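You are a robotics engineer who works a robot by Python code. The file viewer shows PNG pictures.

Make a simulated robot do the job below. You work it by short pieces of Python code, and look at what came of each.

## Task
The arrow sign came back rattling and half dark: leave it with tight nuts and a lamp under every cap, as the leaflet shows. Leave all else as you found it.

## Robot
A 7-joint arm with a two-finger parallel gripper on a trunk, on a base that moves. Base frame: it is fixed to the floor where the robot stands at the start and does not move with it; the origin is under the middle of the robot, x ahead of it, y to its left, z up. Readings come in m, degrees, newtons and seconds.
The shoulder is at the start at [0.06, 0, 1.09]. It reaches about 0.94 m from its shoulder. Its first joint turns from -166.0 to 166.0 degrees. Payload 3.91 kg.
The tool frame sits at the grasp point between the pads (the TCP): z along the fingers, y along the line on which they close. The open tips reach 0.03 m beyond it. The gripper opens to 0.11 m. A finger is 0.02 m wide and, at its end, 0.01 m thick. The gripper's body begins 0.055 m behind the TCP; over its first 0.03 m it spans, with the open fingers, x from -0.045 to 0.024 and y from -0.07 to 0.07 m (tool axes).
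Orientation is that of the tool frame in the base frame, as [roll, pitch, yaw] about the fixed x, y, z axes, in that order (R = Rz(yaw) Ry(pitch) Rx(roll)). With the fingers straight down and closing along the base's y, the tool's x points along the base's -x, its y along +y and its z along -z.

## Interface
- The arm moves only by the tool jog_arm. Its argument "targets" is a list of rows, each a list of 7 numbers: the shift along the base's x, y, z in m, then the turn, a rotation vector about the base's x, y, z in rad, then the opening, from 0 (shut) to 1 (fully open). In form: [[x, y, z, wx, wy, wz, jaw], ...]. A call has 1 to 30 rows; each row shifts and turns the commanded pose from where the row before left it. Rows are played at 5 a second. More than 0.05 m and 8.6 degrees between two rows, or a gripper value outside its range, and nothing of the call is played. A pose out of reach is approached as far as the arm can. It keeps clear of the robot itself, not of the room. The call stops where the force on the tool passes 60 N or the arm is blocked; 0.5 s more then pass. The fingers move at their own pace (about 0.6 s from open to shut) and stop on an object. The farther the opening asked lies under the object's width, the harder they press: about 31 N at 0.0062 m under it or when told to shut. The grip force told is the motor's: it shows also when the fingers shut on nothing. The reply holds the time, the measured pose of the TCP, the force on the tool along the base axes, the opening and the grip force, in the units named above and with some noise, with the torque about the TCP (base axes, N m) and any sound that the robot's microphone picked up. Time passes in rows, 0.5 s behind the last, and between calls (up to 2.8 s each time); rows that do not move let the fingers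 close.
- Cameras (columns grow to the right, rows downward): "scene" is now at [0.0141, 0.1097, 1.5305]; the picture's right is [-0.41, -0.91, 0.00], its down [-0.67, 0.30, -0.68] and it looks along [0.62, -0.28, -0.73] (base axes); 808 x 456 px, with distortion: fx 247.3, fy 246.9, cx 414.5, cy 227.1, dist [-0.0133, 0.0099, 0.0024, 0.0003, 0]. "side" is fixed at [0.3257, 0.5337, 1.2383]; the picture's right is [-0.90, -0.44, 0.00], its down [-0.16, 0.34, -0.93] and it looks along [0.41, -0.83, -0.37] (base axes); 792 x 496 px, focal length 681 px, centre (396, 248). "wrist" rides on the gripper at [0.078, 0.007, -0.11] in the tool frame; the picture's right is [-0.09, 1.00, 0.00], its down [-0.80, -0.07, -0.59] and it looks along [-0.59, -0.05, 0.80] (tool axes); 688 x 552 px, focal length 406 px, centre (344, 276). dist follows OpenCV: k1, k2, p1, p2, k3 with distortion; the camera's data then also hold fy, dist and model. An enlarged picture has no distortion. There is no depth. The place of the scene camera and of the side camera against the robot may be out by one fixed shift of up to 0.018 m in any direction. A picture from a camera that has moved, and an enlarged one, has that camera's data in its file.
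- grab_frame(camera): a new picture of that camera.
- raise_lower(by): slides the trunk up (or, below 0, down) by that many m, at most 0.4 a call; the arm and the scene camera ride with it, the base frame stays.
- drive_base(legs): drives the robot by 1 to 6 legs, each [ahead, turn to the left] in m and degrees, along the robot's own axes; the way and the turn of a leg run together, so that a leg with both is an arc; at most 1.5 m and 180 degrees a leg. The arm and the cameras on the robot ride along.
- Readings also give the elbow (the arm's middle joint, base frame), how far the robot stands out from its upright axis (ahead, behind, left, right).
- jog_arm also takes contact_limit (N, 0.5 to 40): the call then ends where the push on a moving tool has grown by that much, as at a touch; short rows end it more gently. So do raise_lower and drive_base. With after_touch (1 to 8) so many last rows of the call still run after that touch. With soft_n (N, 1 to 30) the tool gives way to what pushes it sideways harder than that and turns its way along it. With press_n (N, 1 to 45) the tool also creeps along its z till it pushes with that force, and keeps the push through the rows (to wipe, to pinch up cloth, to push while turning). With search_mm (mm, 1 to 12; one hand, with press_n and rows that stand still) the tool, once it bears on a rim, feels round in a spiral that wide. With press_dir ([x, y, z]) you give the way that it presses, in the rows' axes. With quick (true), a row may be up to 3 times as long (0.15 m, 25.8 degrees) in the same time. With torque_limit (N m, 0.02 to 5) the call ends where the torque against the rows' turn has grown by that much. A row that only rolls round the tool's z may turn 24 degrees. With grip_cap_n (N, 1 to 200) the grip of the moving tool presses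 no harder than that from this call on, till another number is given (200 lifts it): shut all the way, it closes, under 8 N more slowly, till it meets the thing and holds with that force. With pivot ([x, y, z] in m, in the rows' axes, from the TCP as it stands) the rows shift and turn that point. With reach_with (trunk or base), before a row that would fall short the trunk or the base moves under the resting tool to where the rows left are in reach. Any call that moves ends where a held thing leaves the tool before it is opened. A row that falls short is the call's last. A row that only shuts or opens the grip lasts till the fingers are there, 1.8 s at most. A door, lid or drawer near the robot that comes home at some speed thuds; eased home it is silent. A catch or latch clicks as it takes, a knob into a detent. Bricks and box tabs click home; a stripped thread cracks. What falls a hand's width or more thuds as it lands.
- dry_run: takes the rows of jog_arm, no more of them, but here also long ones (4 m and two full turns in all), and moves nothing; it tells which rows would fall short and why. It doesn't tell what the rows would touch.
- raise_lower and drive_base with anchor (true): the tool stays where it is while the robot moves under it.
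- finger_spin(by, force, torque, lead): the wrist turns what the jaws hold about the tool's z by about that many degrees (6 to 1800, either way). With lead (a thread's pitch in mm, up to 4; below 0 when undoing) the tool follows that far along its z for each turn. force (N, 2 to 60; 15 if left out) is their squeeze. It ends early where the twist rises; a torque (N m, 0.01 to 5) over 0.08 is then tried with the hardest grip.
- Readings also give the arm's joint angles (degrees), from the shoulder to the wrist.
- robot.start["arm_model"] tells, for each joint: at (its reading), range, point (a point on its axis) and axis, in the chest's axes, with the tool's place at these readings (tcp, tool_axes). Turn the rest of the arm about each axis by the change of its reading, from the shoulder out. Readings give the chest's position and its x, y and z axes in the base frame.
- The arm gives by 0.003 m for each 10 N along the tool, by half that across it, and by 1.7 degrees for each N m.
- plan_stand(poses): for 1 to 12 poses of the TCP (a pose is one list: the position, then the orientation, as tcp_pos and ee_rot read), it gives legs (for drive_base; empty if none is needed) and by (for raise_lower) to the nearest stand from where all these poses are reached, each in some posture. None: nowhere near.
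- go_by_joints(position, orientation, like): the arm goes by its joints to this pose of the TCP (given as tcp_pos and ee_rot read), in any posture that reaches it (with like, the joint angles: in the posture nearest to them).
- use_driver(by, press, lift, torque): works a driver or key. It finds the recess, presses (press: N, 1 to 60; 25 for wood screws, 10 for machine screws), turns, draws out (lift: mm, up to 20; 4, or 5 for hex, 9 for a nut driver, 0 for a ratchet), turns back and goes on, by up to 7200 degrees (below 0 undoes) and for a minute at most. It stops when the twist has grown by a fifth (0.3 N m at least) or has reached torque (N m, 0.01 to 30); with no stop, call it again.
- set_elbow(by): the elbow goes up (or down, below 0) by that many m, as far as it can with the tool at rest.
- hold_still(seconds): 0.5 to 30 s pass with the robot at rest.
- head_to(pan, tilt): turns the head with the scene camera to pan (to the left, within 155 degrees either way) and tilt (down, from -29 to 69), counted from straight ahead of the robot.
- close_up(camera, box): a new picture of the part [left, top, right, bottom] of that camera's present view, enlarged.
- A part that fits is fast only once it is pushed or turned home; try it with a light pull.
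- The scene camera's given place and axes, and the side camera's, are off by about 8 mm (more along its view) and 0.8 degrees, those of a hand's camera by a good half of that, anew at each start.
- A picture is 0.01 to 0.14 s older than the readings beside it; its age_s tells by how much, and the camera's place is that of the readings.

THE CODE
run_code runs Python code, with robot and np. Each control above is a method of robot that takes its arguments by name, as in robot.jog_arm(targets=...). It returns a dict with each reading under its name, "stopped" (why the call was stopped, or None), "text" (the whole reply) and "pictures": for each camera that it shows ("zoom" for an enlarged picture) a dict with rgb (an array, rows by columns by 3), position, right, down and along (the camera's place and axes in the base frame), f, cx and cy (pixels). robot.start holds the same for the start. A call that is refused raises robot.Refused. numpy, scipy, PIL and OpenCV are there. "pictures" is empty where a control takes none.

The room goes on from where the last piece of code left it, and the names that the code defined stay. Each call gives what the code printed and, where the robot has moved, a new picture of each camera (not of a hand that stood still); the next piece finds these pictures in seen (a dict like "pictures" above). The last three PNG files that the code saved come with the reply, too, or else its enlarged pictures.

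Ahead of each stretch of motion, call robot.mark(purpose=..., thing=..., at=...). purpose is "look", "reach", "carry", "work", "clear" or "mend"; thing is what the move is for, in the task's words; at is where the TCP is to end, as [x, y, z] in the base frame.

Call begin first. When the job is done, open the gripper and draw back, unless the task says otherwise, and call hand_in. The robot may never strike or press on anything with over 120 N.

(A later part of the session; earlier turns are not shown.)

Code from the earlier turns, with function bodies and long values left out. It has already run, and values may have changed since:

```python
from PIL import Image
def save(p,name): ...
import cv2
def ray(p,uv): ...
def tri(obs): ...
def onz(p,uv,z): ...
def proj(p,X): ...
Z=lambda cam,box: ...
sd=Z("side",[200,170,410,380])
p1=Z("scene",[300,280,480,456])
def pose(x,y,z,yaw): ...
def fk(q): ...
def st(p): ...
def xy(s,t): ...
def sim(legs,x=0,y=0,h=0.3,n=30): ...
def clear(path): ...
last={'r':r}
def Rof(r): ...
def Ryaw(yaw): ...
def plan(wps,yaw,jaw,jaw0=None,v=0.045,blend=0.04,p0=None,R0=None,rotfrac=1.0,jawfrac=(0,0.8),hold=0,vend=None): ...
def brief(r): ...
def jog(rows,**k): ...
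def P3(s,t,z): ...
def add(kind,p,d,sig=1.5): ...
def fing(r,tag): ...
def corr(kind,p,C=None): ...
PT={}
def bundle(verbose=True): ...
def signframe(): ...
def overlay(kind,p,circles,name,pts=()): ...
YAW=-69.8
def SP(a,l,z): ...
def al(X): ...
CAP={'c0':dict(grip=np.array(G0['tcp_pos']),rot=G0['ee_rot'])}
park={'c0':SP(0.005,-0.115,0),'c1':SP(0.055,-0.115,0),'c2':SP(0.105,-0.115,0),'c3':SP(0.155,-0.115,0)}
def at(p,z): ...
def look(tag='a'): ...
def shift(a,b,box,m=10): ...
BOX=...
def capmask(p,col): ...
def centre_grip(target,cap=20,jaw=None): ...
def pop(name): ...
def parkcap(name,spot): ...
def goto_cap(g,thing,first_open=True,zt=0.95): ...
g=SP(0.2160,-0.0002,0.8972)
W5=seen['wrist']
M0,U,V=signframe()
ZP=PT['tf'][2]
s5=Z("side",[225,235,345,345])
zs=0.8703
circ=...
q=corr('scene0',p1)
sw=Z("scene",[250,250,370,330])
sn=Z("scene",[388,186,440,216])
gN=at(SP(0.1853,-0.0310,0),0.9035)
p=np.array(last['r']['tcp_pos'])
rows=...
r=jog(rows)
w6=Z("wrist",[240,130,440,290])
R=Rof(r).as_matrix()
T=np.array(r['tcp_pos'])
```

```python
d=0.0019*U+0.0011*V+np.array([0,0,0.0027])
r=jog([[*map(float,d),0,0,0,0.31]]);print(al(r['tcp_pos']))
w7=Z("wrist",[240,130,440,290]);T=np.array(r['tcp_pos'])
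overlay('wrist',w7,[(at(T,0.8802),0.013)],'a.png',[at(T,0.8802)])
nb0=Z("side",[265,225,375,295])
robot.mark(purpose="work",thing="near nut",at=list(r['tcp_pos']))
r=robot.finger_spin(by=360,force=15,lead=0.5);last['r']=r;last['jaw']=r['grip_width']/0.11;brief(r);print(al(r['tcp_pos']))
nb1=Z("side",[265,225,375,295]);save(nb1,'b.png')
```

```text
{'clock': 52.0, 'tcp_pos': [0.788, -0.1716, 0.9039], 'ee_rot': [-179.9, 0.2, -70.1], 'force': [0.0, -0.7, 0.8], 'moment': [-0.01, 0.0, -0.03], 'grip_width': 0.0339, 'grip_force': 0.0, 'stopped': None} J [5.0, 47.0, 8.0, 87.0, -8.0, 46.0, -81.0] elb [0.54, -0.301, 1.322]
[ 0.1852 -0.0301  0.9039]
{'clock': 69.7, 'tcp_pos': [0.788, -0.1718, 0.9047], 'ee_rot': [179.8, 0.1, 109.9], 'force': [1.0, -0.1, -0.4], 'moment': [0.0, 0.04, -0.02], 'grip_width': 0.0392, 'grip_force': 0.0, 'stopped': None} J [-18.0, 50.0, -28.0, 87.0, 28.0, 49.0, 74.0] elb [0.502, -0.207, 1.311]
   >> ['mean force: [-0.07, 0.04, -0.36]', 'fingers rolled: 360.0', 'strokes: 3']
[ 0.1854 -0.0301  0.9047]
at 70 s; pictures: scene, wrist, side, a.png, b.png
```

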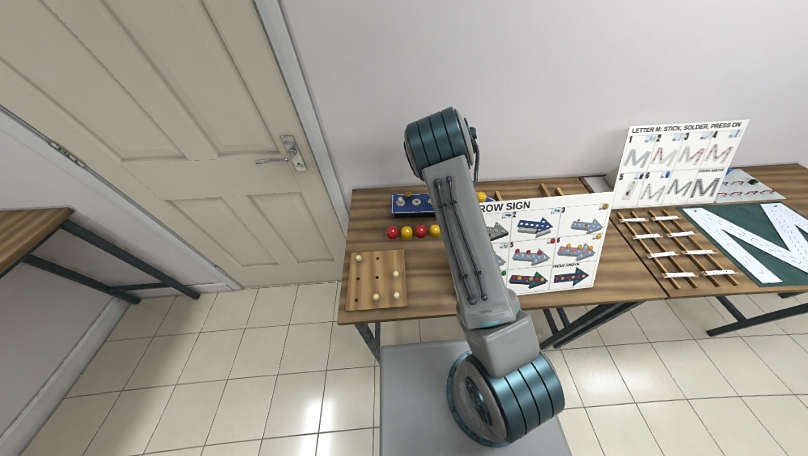

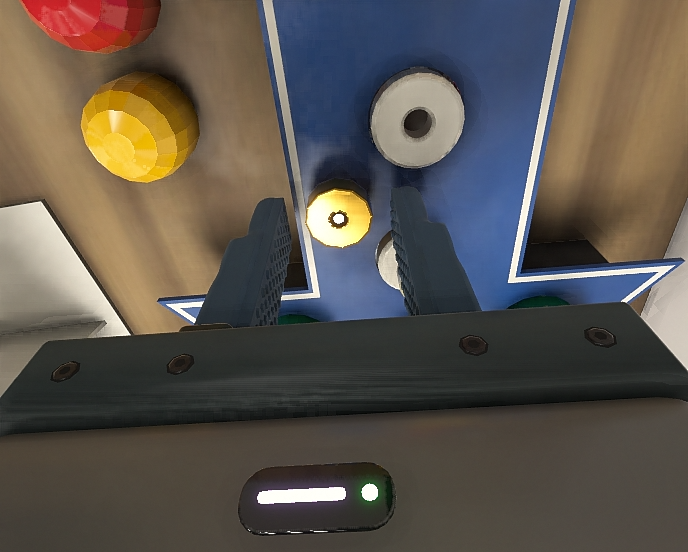

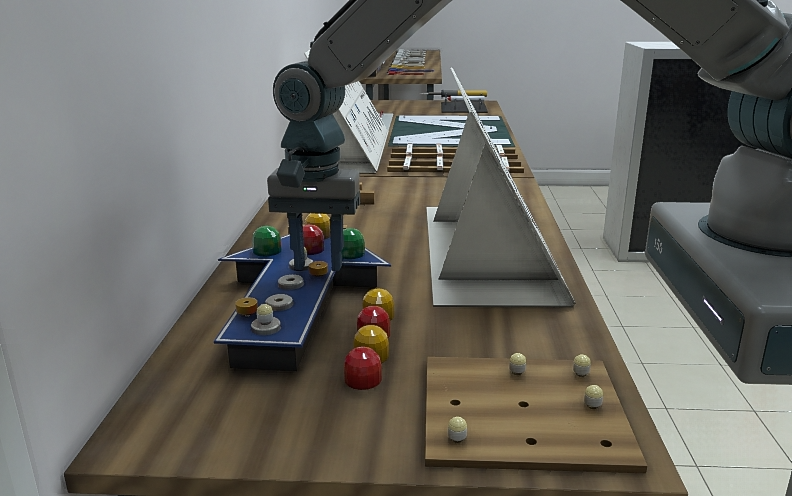

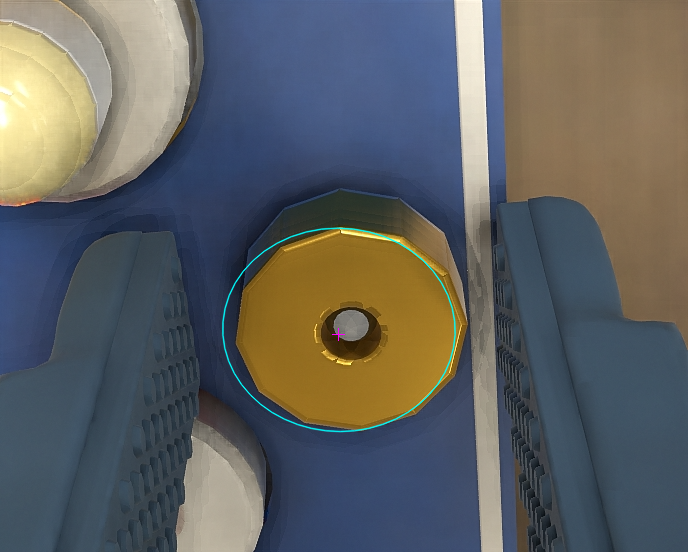

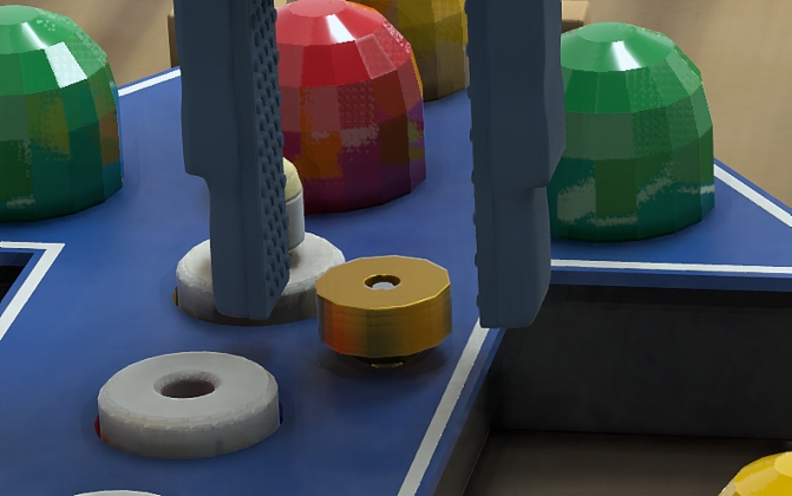

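```python
def spin(**k):
    r=robot.finger_spin(**k);last['r']=r;last['jaw']=r['grip_width']/0.11;brief(r);print(al(r['tcp_pos']));return r
r=spin(by=1080,force=15,lead=1.0)
nb2=Z("side",[265,225,375,295]);save(nb2,'b.png')
def moved():
    b=Z("side",[200,170,410,380])['rgb'].astype(np.float32)
    print({k:shift(sd['rgb'].astype(np.float32),b,BOX[k]) for k in('tf','tn','wn','wf','baseL','baseR')})
moved()
```

```text
{'clock': 130.6, 'tcp_pos': [0.7867, -0.1706, 0.903], 'ee_rot': [179.7, 0.5, 79.9], 'force': [-1.2, 0.7, 0.3], 'moment': [-0.04, 0.04, 0.01], 'grip_width': 0.039, 'grip_force': 0.0, 'stopped': 'it turns too hard, or the strokes slip, at about 0.27 N m'} J [-19.0, 50.0, -29.0, 87.0, 29.0, 50.0, 104.0] elb [0.496, -0.201, 1.307]
   >> ['mean force: [0.07, 0.02, 0.1]', 'fingers rolled: 789.0', 'strokes: 8', 'stopped: it turns too hard, or the strokes slip, at about 0.27 N m']
[ 0.1838 -0.0309  0.903 ]
{'tf': (0.02, 0.03, 0.994), 'tn': (0.06, 0.06, 0.993), 'wn': (-0.01, 0.01, 0.999), 'wf': (0.0, 0.0, 0.997), 'baseL': (0.02, -0.02, 0.994), 'baseR': (0.17, -0.09, 0.976)}
at 131 s; pictures: scene, wrist, side, b.png
```

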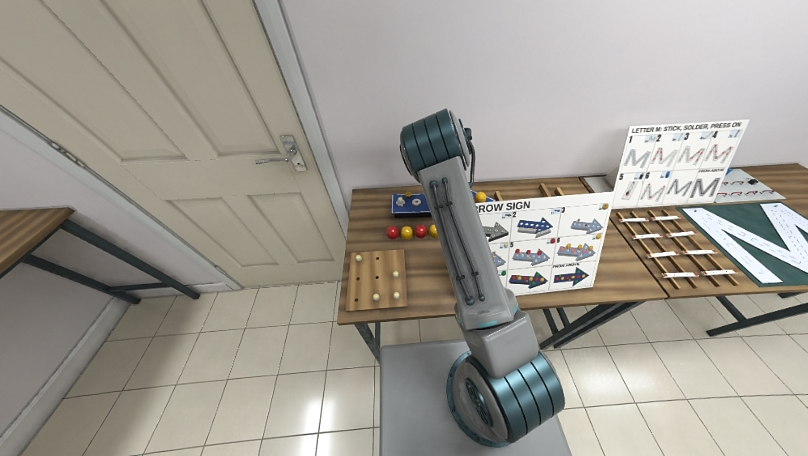

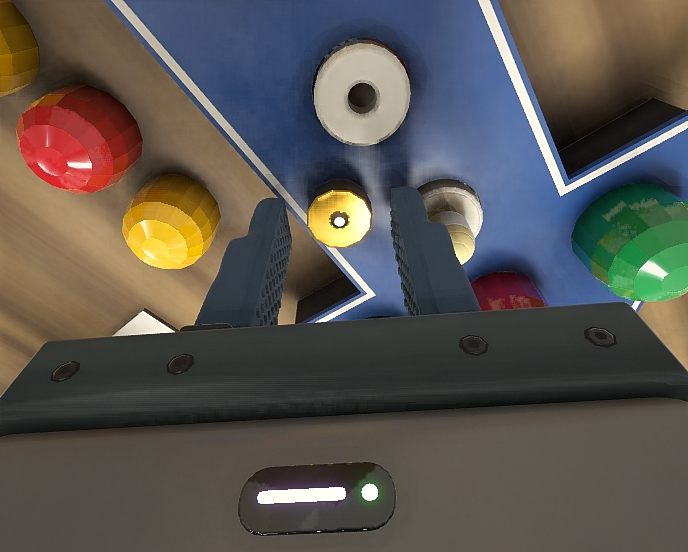

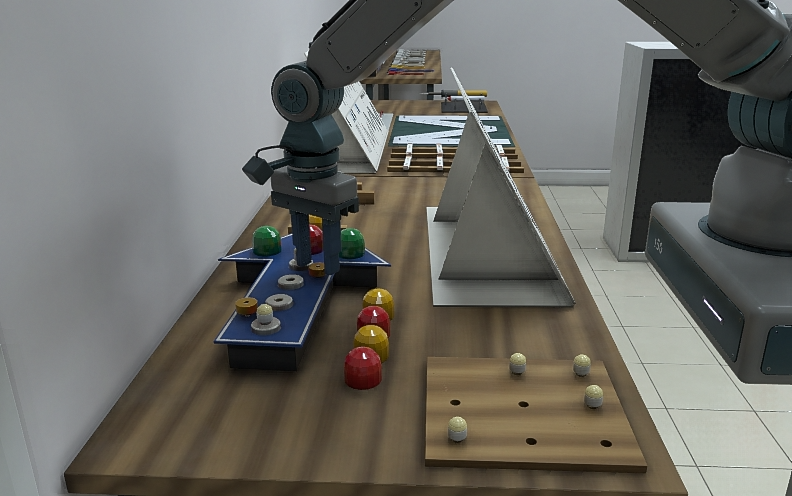

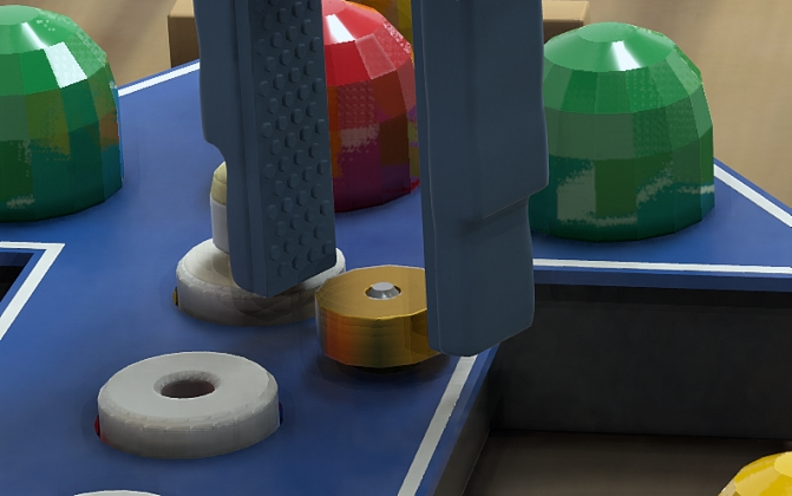

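```python
wa=Z("wrist",[280,165,400,261]);save(wa,'a.png')
def snug(deg=14,tq=0.45,n=7,cap=40):
    r=jog([[0,0,0,0,0,0,0.0]],grip_cap_n=cap)
    y0=r['ee_rot'][2]
    r=jog([[0,0,0,0,0,-float(np.radians(deg/n)),0.0]]*n,torque_limit=tq)
    print('turned',y0-r['ee_rot'][2]);return r
r=snug()
wb=Z("wrist",[280,165,400,261]);save(wb,'b.png')
moved()
```

```text
{'clock': 131.2, 'tcp_pos': [0.7867, -0.1705, 0.903], 'ee_rot': [179.7, 0.5, 79.9], 'force': [-0.6, -0.9, 0.5], 'moment': [0.04, -0.02, 0.01], 'grip_width': 0.0231, 'grip_force': 31.2, 'stopped': None} J [-19.0, 50.0, -29.0, 87.0, 28.0, 50.0, 104.0] elb [0.496, -0.201, 1.307]
   >> ['mean force: [0.18, -0.02, -0.14]']
{'clock': 133.7, 'tcp_pos': [0.7869, -0.1707, 0.903], 'ee_rot': [179.9, 0.6, 66.2], 'force': [0.1, -0.8, 0.2], 'moment': [-0.01, 0.0, 0.29], 'grip_width': 0.0231, 'grip_force': 31.0, 'stopped': None} J [-21.0, 52.0, -32.0, 87.0, 32.0, 51.0, 115.0] elb [0.494, -0.194, 1.304]
turned 13.700000000000003
{'tf': (0.02, 0.03, 0.994), 'tn': (0.04, 0.05, 0.995), 'wn': (-0.01, 0.0, 0.999), 'wf': (0.0, 0.0, 0.998), 'baseL': (0.01, -0.03, 0.992), 'baseR': (0.14, -0.01, 0.978)}
at 134 s; pictures: scene, wrist, side, a.png, b.png
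```

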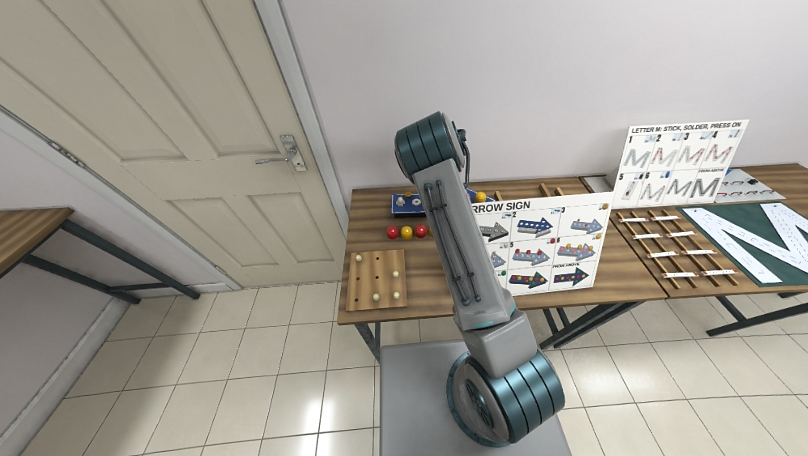

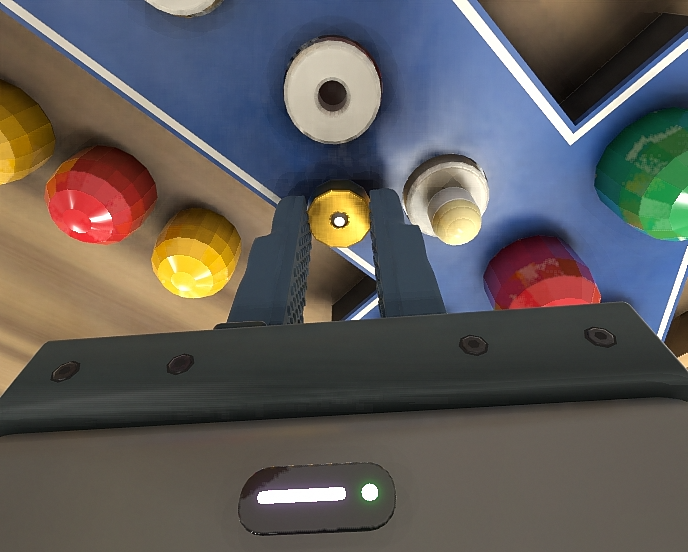

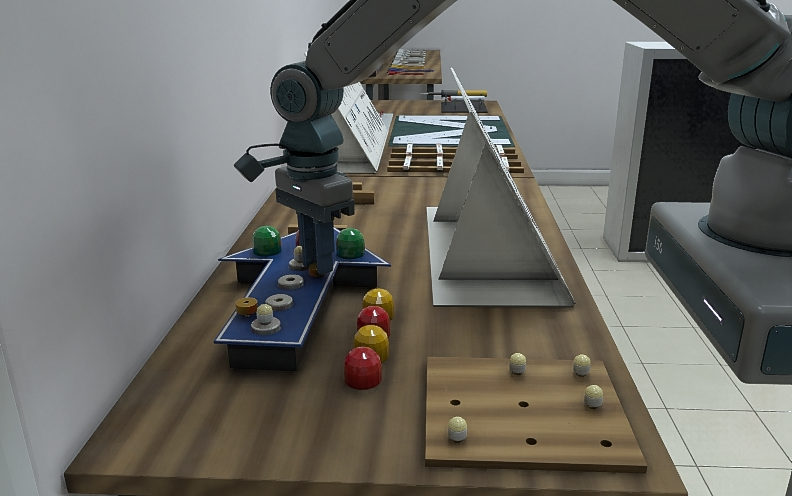

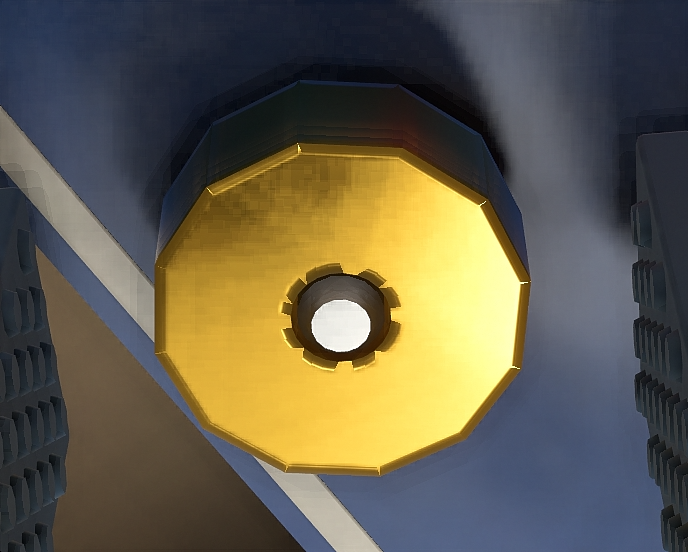

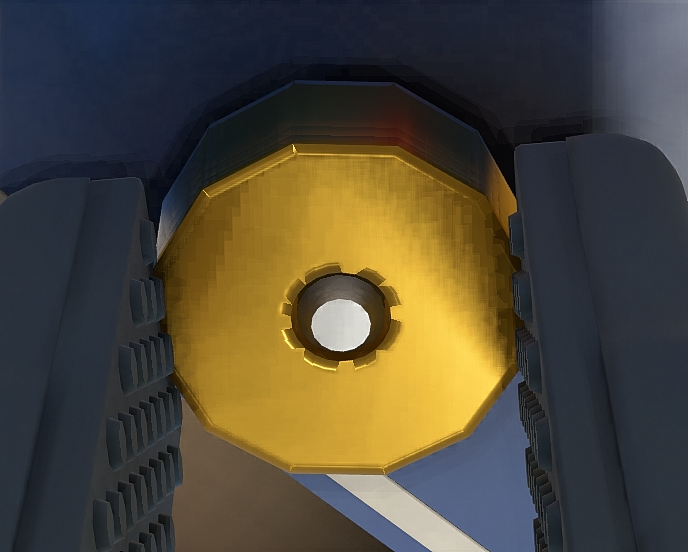

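```python
y0=last['r']['ee_rot'][2]
r=jog([[0,0,0,0,0,-float(np.radians(2.5)),0.0]]*8,torque_limit=0.2);print('turned',y0-r['ee_rot'][2])
wc=Z("wrist",[280,165,400,261]);save(wc,'b.png')
moved()
```

```text
{'clock': 135.5, 'tcp_pos': [0.7869, -0.1709, 0.903], 'ee_rot': [179.8, 0.3, 46.3], 'force': [2.8, -0.3, 0.0], 'moment': [-0.01, -0.05, 0.32], 'grip_width': 0.0232, 'grip_force': 30.4, 'stopped': None} J [-23.0, 53.0, -36.0, 87.0, 36.0, 53.0, 132.0] elb [0.493, -0.185, 1.297]
turned 19.900000000000006
{'tf': (0.02, 0.03, 0.995), 'tn': (0.04, 0.06, 0.994), 'wn': (-0.02, 0.01, 0.998), 'wf': (-0.0, 0.0, 0.997), 'baseL': (0.02, -0.02, 0.994), 'baseR': (0.13, -0.06, 0.978)}
at 136 s; pictures: scene, wrist, side, b.png
```

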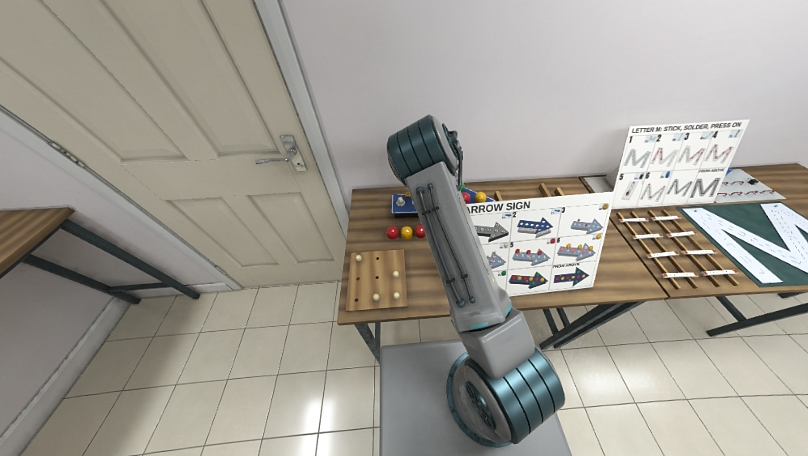

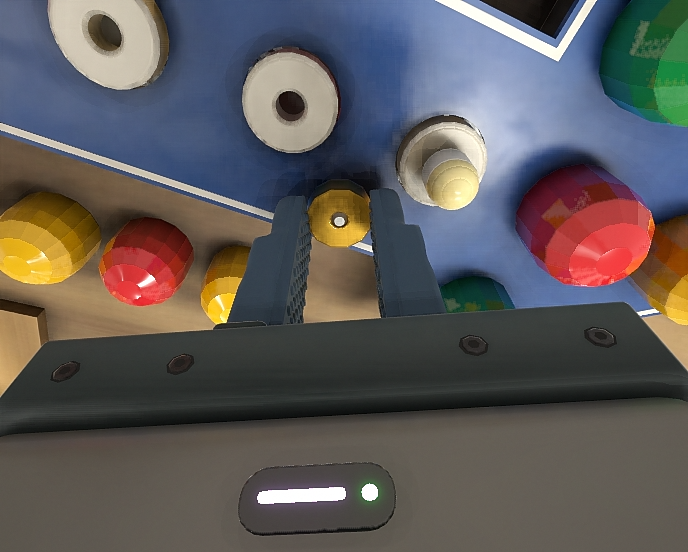

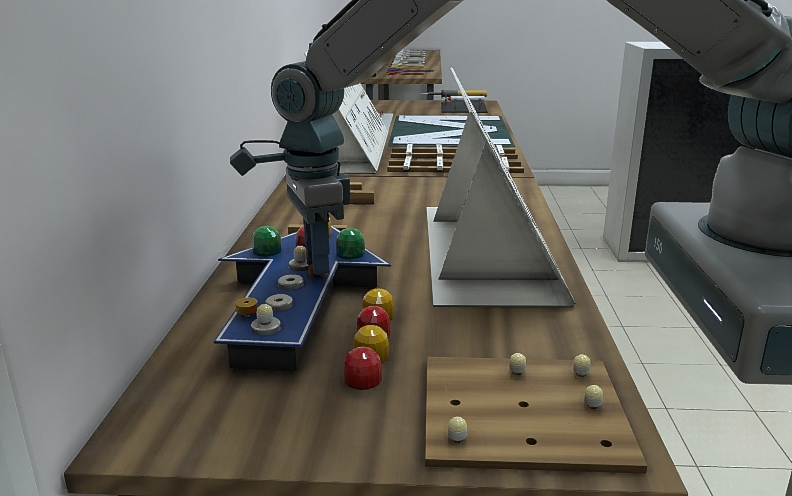

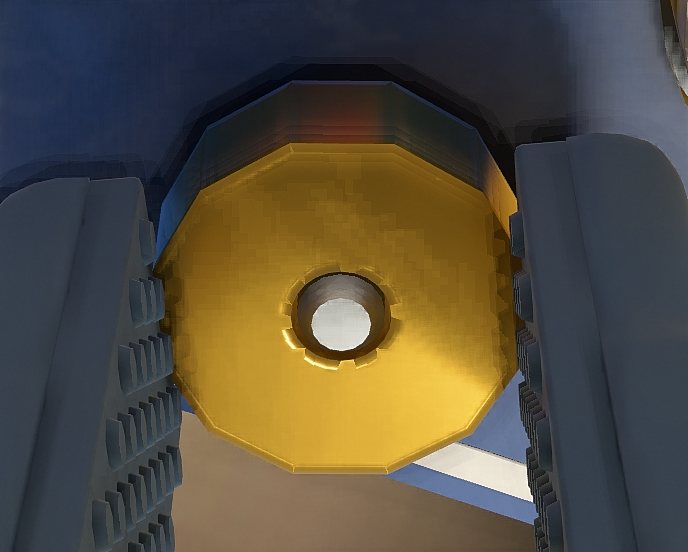

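```python
def crop(p,box,k=4,gam=0.6):
    a=np.asarray(p['rgb']).astype(np.float32)[box[1]:box[3],box[0]:box[2]]/255
    return cv2.resize((a**gam*255).astype(np.uint8),None,fx=k,fy=k,interpolation=cv2.INTER_CUBIC)
bx=(300,235,470,395)
Image.fromarray(np.hstack([crop(p,bx,3) for p in (nb0,nb1,nb2)])).save('a.png')
na0=Z("side",[222,288,272,324]);Image.fromarray(crop(na0,(0,0,792,496),1)).save('b.png')
q=corr('side',nb0)
for z in (0.8802,0.870,0.866,0.8629): 
    X=at(PT['nB'],z);o=q['position']-X;o[2]=0;o/=np.linalg.norm(o)
    print(z,[((proj(q,X+o*rr)-bx[:2])*3).round(0).tolist() for rr in (0,0.003,0.006,0.0125)])
```

```text
0.8802 [[253.0, 115.0], [254.0, 133.0], [255.0, 152.0], [258.0, 193.0]]
0.87 [[262.0, 263.0], [263.0, 282.0], [264.0, 301.0], [266.0, 342.0]]
0.866 [[265.0, 320.0], [266.0, 339.0], [267.0, 359.0], [269.0, 401.0]]
0.8629 [[267.0, 365.0], [268.0, 384.0], [270.0, 403.0], [272.0, 446.0]]
at 136 s; pictures: a.png, b.png
```

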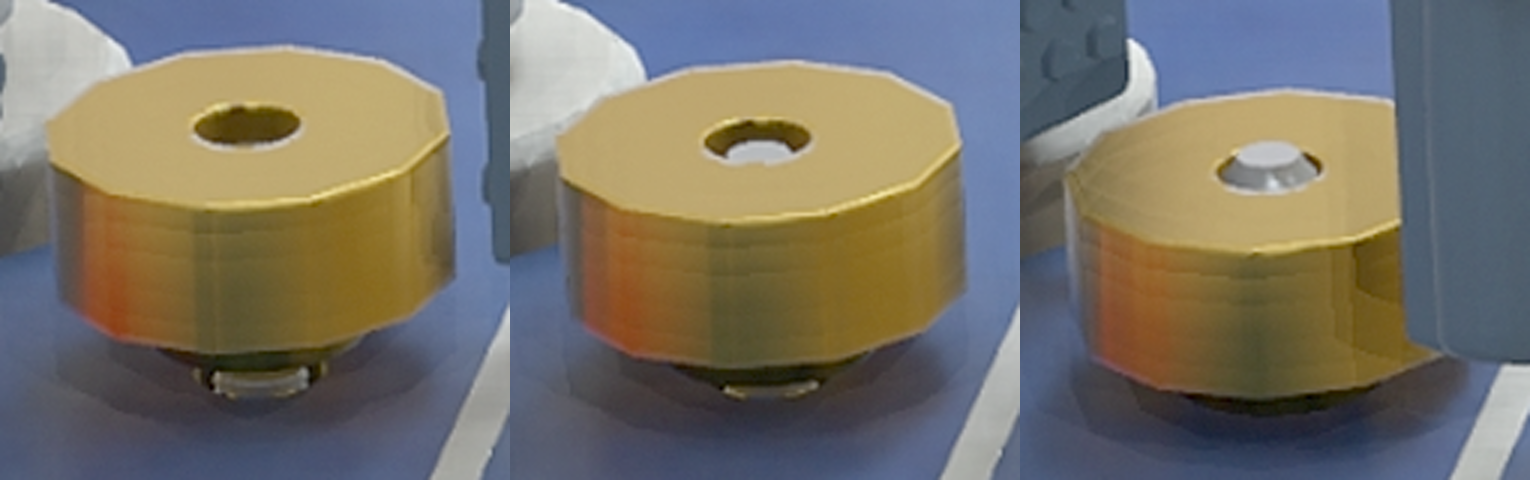

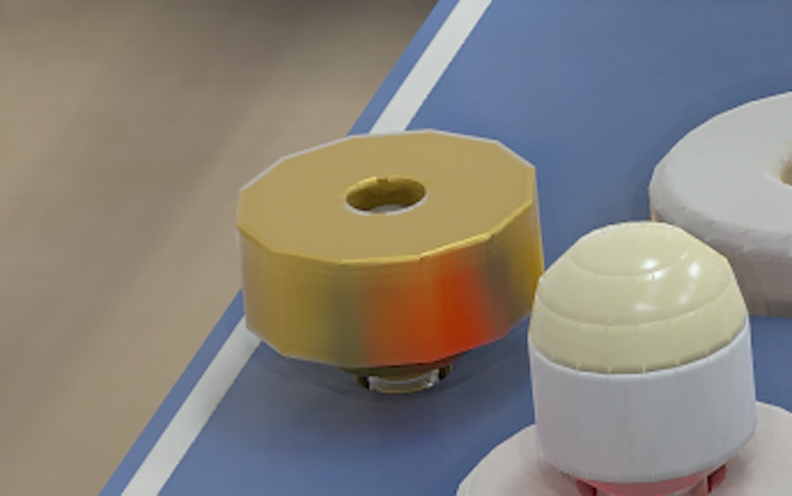

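```python
print(robot.grab_frame(camera='wrist').keys())
for i in range(2):
    r=robot.hold_still(seconds=0.5);print(r['text'].split('\n')[:5],r['text'].split('\n')[-1])
last['r']=r
```

```text
dict_keys(['stopped', 'text', 'taken', 'pictures'])
['clock: 136.0', 'tcp_pos: [0.7869, -0.1709, 0.903]', 'ee_rot: [179.8, 0.2, 46.0]', 'force: [2.8, 0.8, -0.4]', 'mean force: [3.1, 0.18, -0.21]'] head pan, tilt: [-5.1, 52.0]
['clock: 136.5', 'tcp_pos: [0.7869, -0.1709, 0.903]', 'ee_rot: [179.8, 0.2, 45.9]', 'force: [3.2, 1.4, -0.1]', 'mean force: [3.3, 0.94, 0.11]'] head pan, tilt: [-5.1, 52.0]
at 137 s; pictures: scene, wrist, side
```

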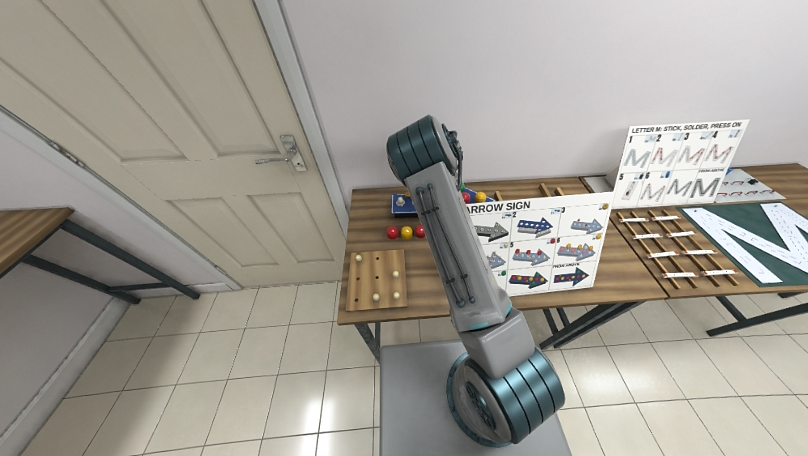

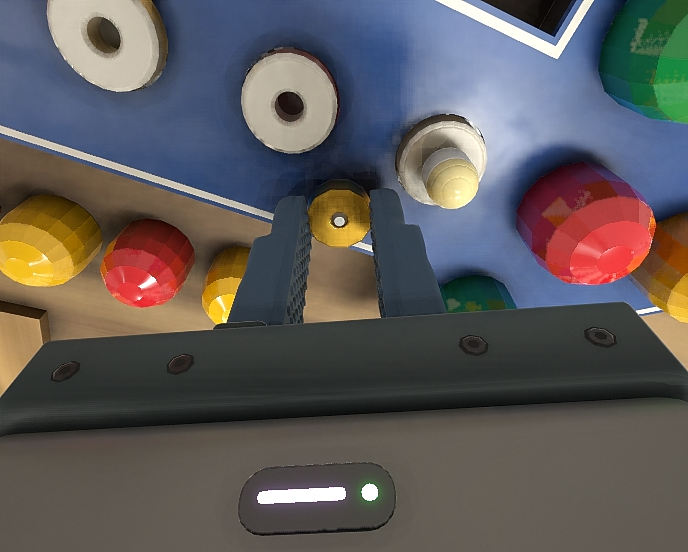

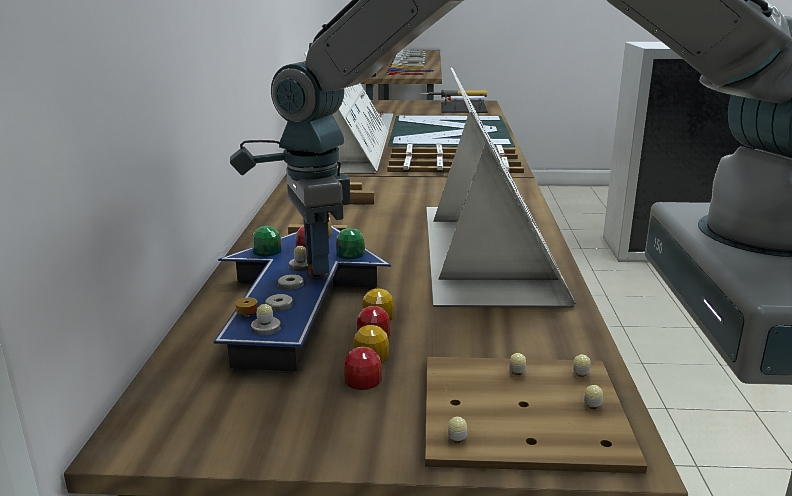

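```python
print(r['moment'])
wd=Z("wrist",[280,165,400,261])
for nm,(a,b) in {'a-b':(wa,wb),'b-c':(wb,wc),'c-d':(wc,wd)}.items():
    A=a['rgb'].astype(np.float32);B=b['rgb'].astype(np.float32)
    print(nm,'stud',shift(A,B,(305,290,380,362)),'top edge',shift(A,B,(270,130,420,165)),'bottom edge',shift(A,B,(260,450,420,490)),'finger',shift(A,B,(505,125,600,170)))
save(wd,'a.png')
```

```text
[0.01, -0.04, 0.14]
a-b stud (0.1, -0.53, 0.97) top edge (-4.75, -0.42, 0.88) bottom edge (10.0, -8.04, 0.448) finger (-10.0, -8.62, 0.01)
b-c stud (0.09, -0.72, 0.969) top edge (-1.36, -1.37, 0.826) bottom edge (-4.03, 1.94, 0.474) finger (0.32, 0.01, 0.917)
c-d stud (0.03, -0.03, 0.998) top edge (0.07, -0.05, 0.993) bottom edge (0.08, -0.07, 0.985) finger (0.0, -0.0, 0.997)
at 137 s; pictures: a.png
```

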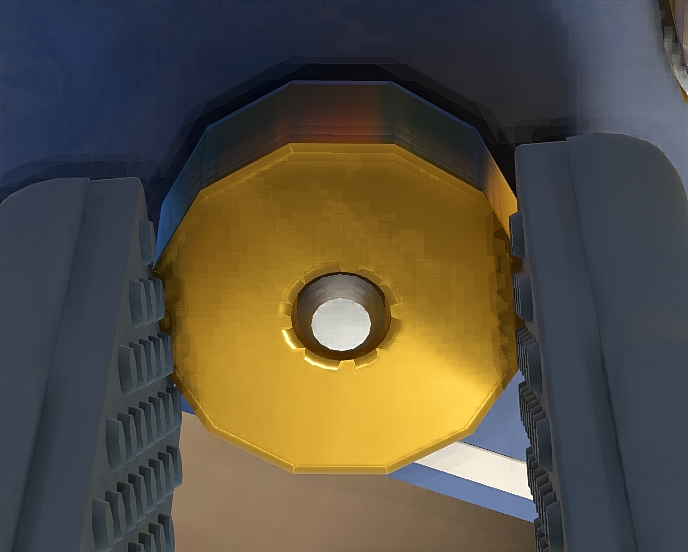

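```python
YAW2=110.2
gA=at(PT['nA'],0.9045)
robot.mark(purpose="reach",thing="far nut",at=gA.tolist())
p=np.array(last['r']['tcp_pos'])
rows=[[0,0,0,0,0,0,0.33]]+[[0,0,0.014,0,0,0,0.33]]+plan([at(p,0.945),at(gA,0.945),at(gA,0.921)],YAW2,0.33,jaw0=0.33,p0=p+[0,0,0.014],v=0.035,blend=[0.015,0.015],rotfrac=0.9)
r=jog(rows);print(al(r['tcp_pos']))
w8=Z("wrist",[240,110,440,270]);T=np.array(r['tcp_pos'])
overlay('wrist',w8,[(at(T,0.8802),0.0125)],'a.png',[at(T,0.8802)])
nb3=Z("side",[265,225,375,295]);Image.fromarray(np.hstack([crop(p_,bx,3) for p_ in (nb0,nb2,nb3)])).save('b.png')
```

```text
{'clock': 139.6, 'tcp_pos': [0.8049, -0.0357, 0.921], 'ee_rot': [179.7, 0.7, 110.0], 'force': [-0.5, 0.2, 0.0], 'moment': [0.01, -0.03, 0.04], 'grip_width': 0.0364, 'grip_force': 0.0, 'stopped': None} J [-22.0, 59.0, -23.0, 63.0, 22.0, 62.0, 92.0] elb [0.506, -0.168, 1.258]
[0.0634 0.0326 0.921 ]
at 140 s; pictures: scene, wrist, side, a.png, b.png
```

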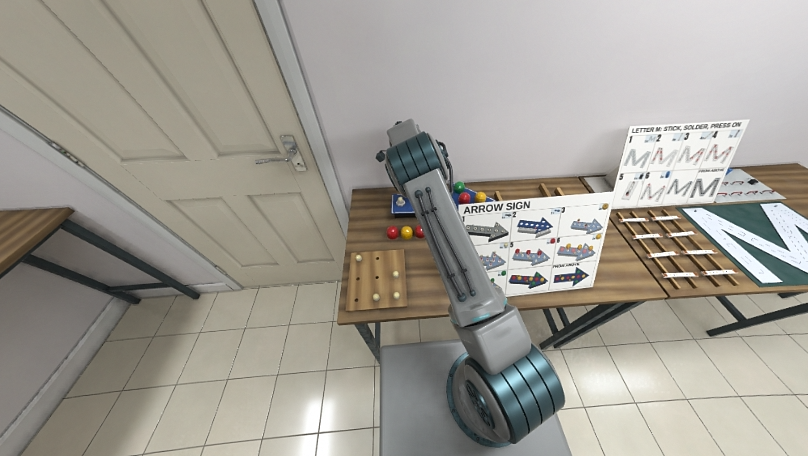

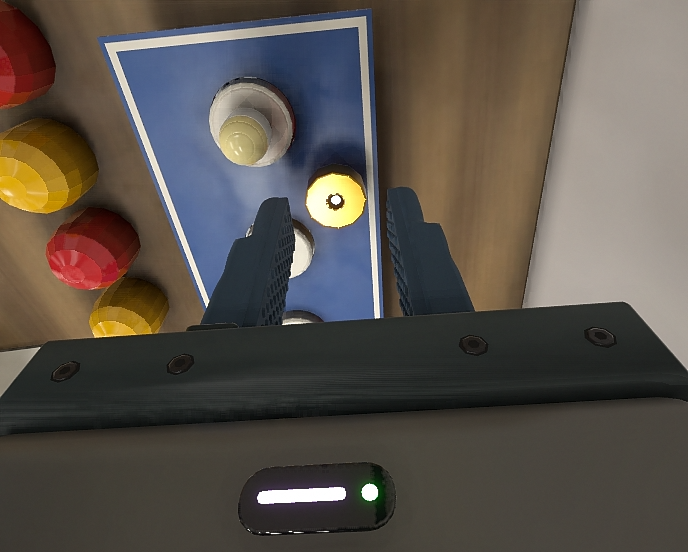

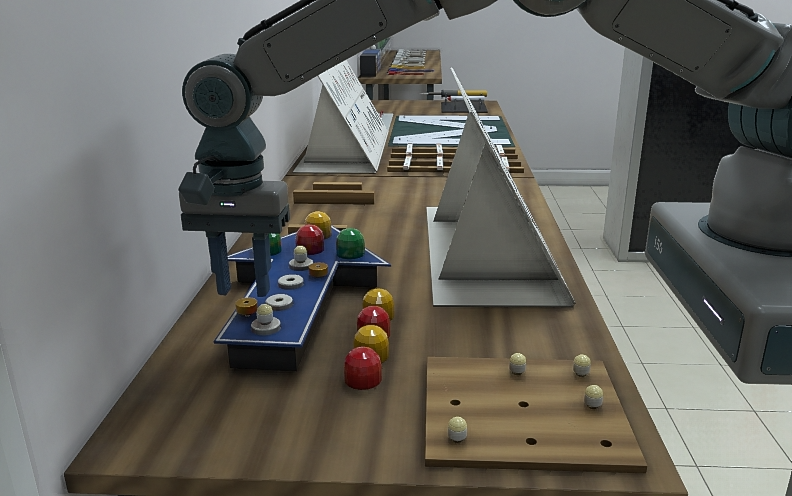

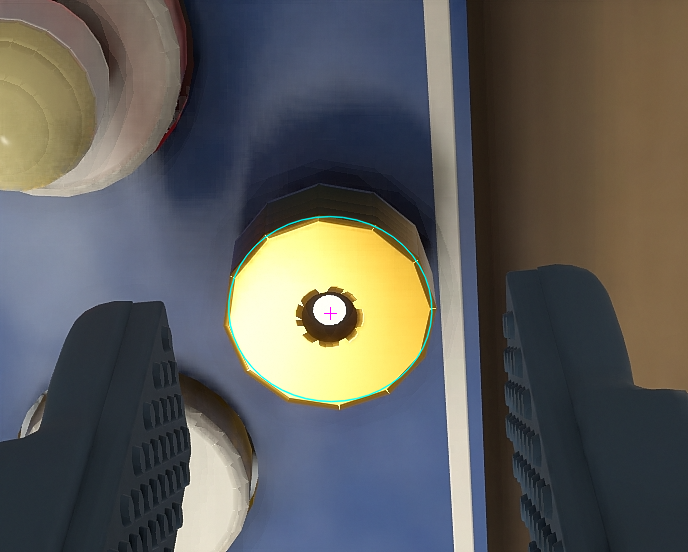

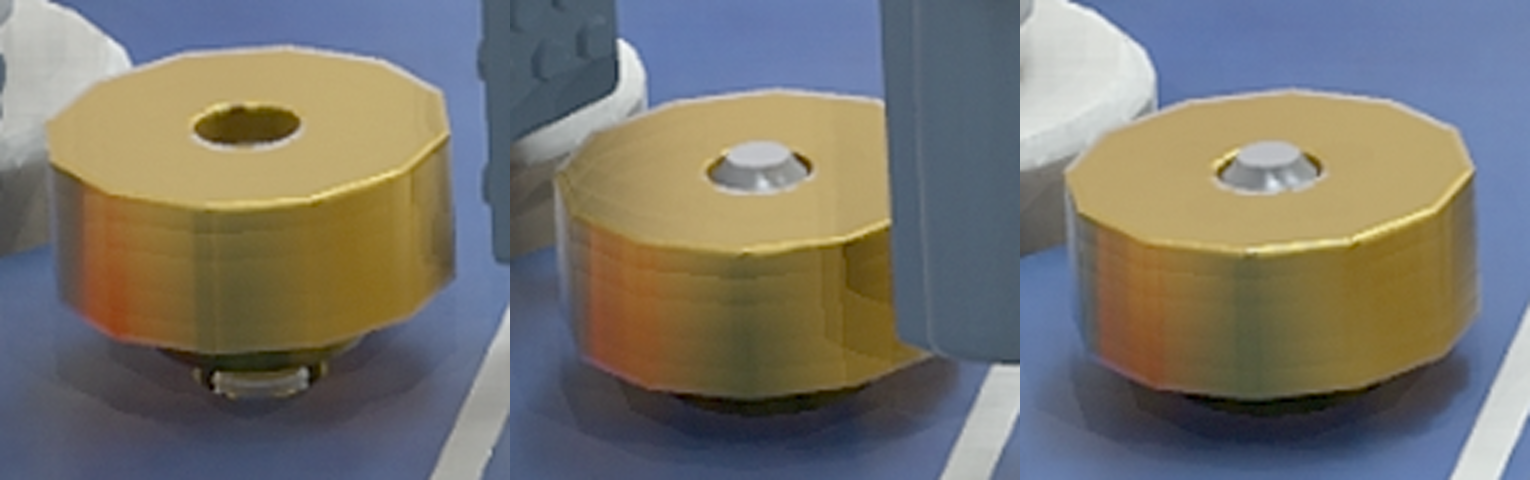

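```python
q=corr('wrist',seen['wrist']);print('table edge',al(onz(q,(576,2),0.819)),al(onz(q,(524,300),0.819)))
add('wrist',seen['wrist'],{'tn':(99,37.5),'tf':(372.5,9)},1.5)
add('wrist',w8,{'nA':(329,315)},2)
r=jog([[0,0,-0.011,0,0,0,0.32],[0,0,-0.0062,0,0,0,0.31]]);print(al(r['tcp_pos']))
robot.mark(purpose="work",thing="far nut",at=(np.array(r['tcp_pos'])-[0,0,0.003]).tolist())
r=spin(by=1440,force=15,lead=0.8)
na1=Z("side",[222,288,272,324]);Image.fromarray(np.hstack([crop(p_,(150,60,650,460),1) for p_ in (na0,na1)])).save('b.png')
moved()
```

```text
table edge [0.0066 0.145  0.819 ] [0.1823 0.153  0.819 ]
{'clock': 140.5, 'tcp_pos': [0.804, -0.036, 0.9049], 'ee_rot': [179.8, 0.1, 110.1], 'force': [-0.6, -1.0, 1.0], 'moment': [0.0, -0.01, 0.01], 'grip_width': 0.0342, 'grip_force': 0.0, 'stopped': None} J [-22.0, 60.0, -22.0, 64.0, 22.0, 60.0, 91.0] elb [0.509, -0.165, 1.254]
[0.0634 0.0316 0.9049]
{'clock': 220.6, 'tcp_pos': [0.8036, -0.0373, 0.9018], 'ee_rot': [179.8, 0.4, 38.9], 'force': [0.7, -1.1, 0.0], 'moment': [0.02, 0.01, -0.03], 'grip_width': 0.0396, 'grip_force': 0.0, 'stopped': 'it turns too hard, or the strokes slip, at about 0.29 N m'} J [-26.0, 62.0, -32.0, 64.0, 32.0, 63.0, 158.0] elb [0.5, -0.15, 1.24]
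   >> ['mean force: [0.18, -0.09, -0.05]', 'fingers rolled: 1171.0', 'strokes: 9', 'stopped: it turns too hard, or the strokes slip, at about 0.29 N m']
[0.0645 0.0308 0.9018]
{'tf': (0.0, 0.02, 0.966), 'tn': (0.06, 0.09, 0.994), 'wn': (-0.02, 0.01, 0.998), 'wf': (-0.18, -0.09, 0.326), 'baseL': (0.02, -0.01, 0.992), 'baseR': (0.16, -0.03, 0.98)}
at 221 s; pictures: scene, wrist, side, b.png
```

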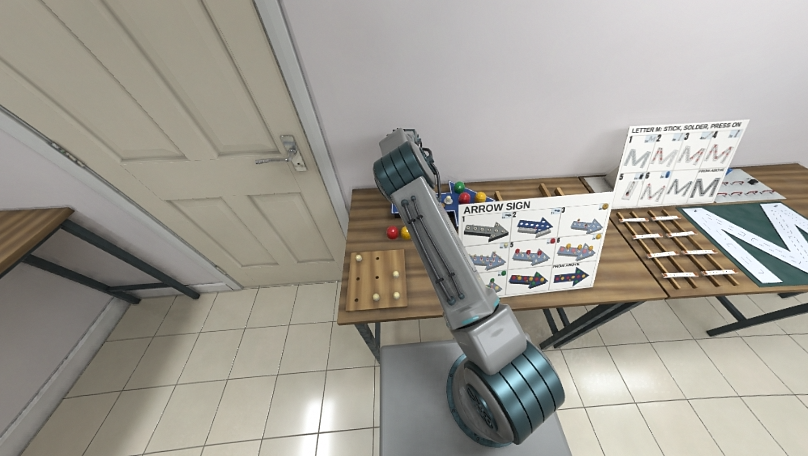

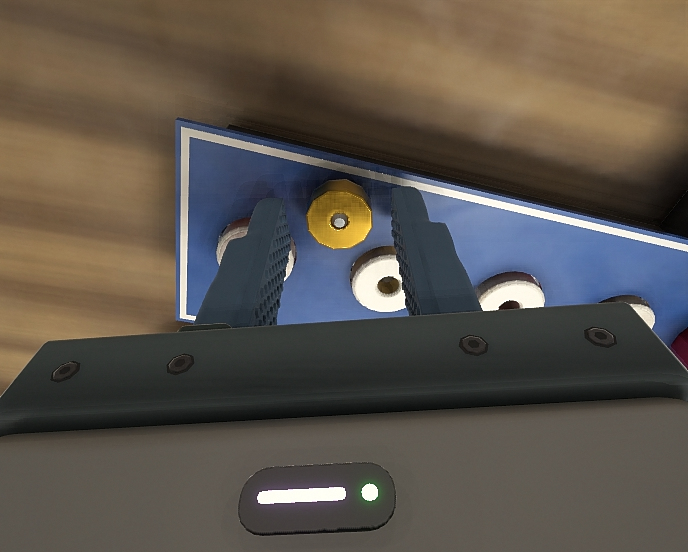

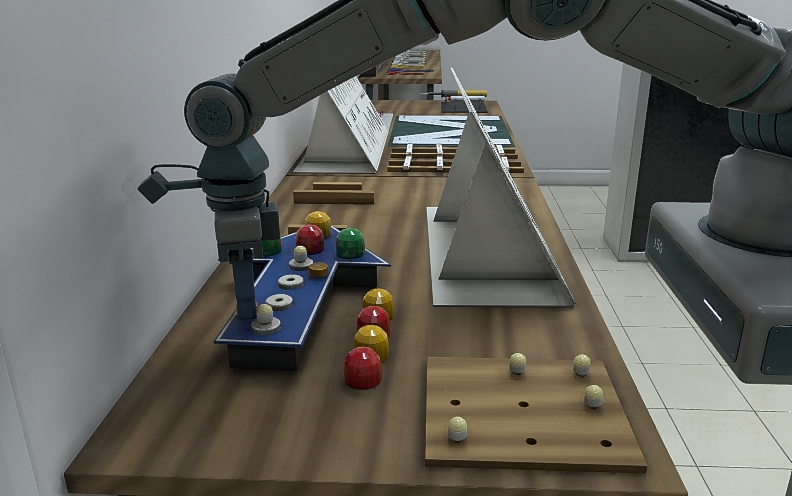

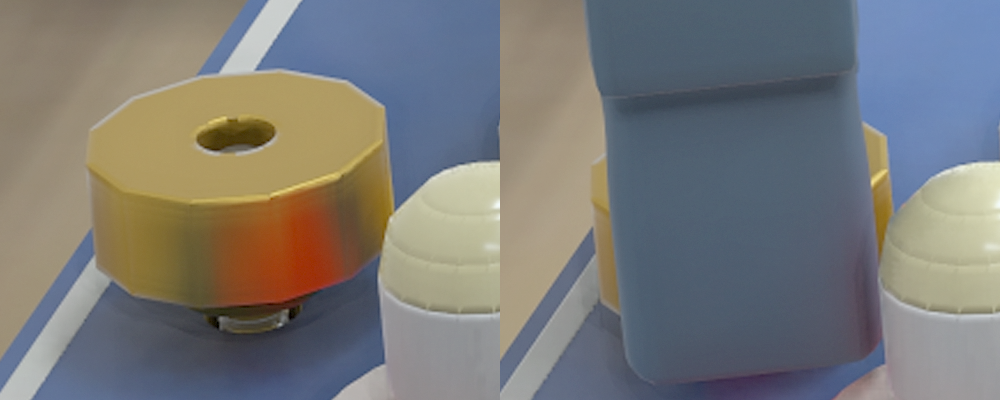

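```python
rows=[[0,0,0,0,0,float(np.radians(20)),0.30]]*3+[[0,0,0,0,0,0,0.0]]
r=jog(rows,grip_cap_n=40)
wa=Z("wrist",[280,165,400,261]);save(wa,'a.png')
y0=r['ee_rot'][2]
r=jog([[0,0,0,0,0,-float(np.radians(3)),0.0]]*10,torque_limit=0.45);print('turned',y0-r['ee_rot'][2])
wb=Z("wrist",[280,165,400,261]);save(wb,'b.png')
moved()
```

```text
{'clock': 222.1, 'tcp_pos': [0.8039, -0.037, 0.9021], 'ee_rot': [-180.0, 0.1, 99.1], 'force': [-1.2, 0.2, 0.2], 'moment': [0.0, 0.06, -0.02], 'grip_width': 0.0244, 'grip_force': 31.1, 'stopped': None} J [-20.0, 60.0, -20.0, 64.0, 20.0, 60.0, 103.0] elb [0.515, -0.171, 1.252]
{'clock': 225.6, 'tcp_pos': [0.8038, -0.0376, 0.9021], 'ee_rot': [179.8, 0.3, 69.7], 'force': [-0.2, -1.6, -0.2], 'moment': [0.01, 0.06, 0.36], 'grip_width': 0.0235, 'grip_force': 30.7, 'stopped': None} J [-23.0, 61.0, -26.0, 64.0, 26.0, 61.0, 130.0] elb [0.504, -0.16, 1.247]
turned 29.39999999999999
{'tf': (-0.34, -0.07, 0.957), 'tn': (-0.31, -0.11, 0.98), 'wn': (-0.12, 0.06, 0.991), 'wf': (-0.12, 0.06, 0.472), 'baseL': (-0.25, 0.15, 0.984), 'baseR': (-0.12, -0.16, 0.981)}
at 226 s; pictures: scene, wrist, side, a.png, b.png
```

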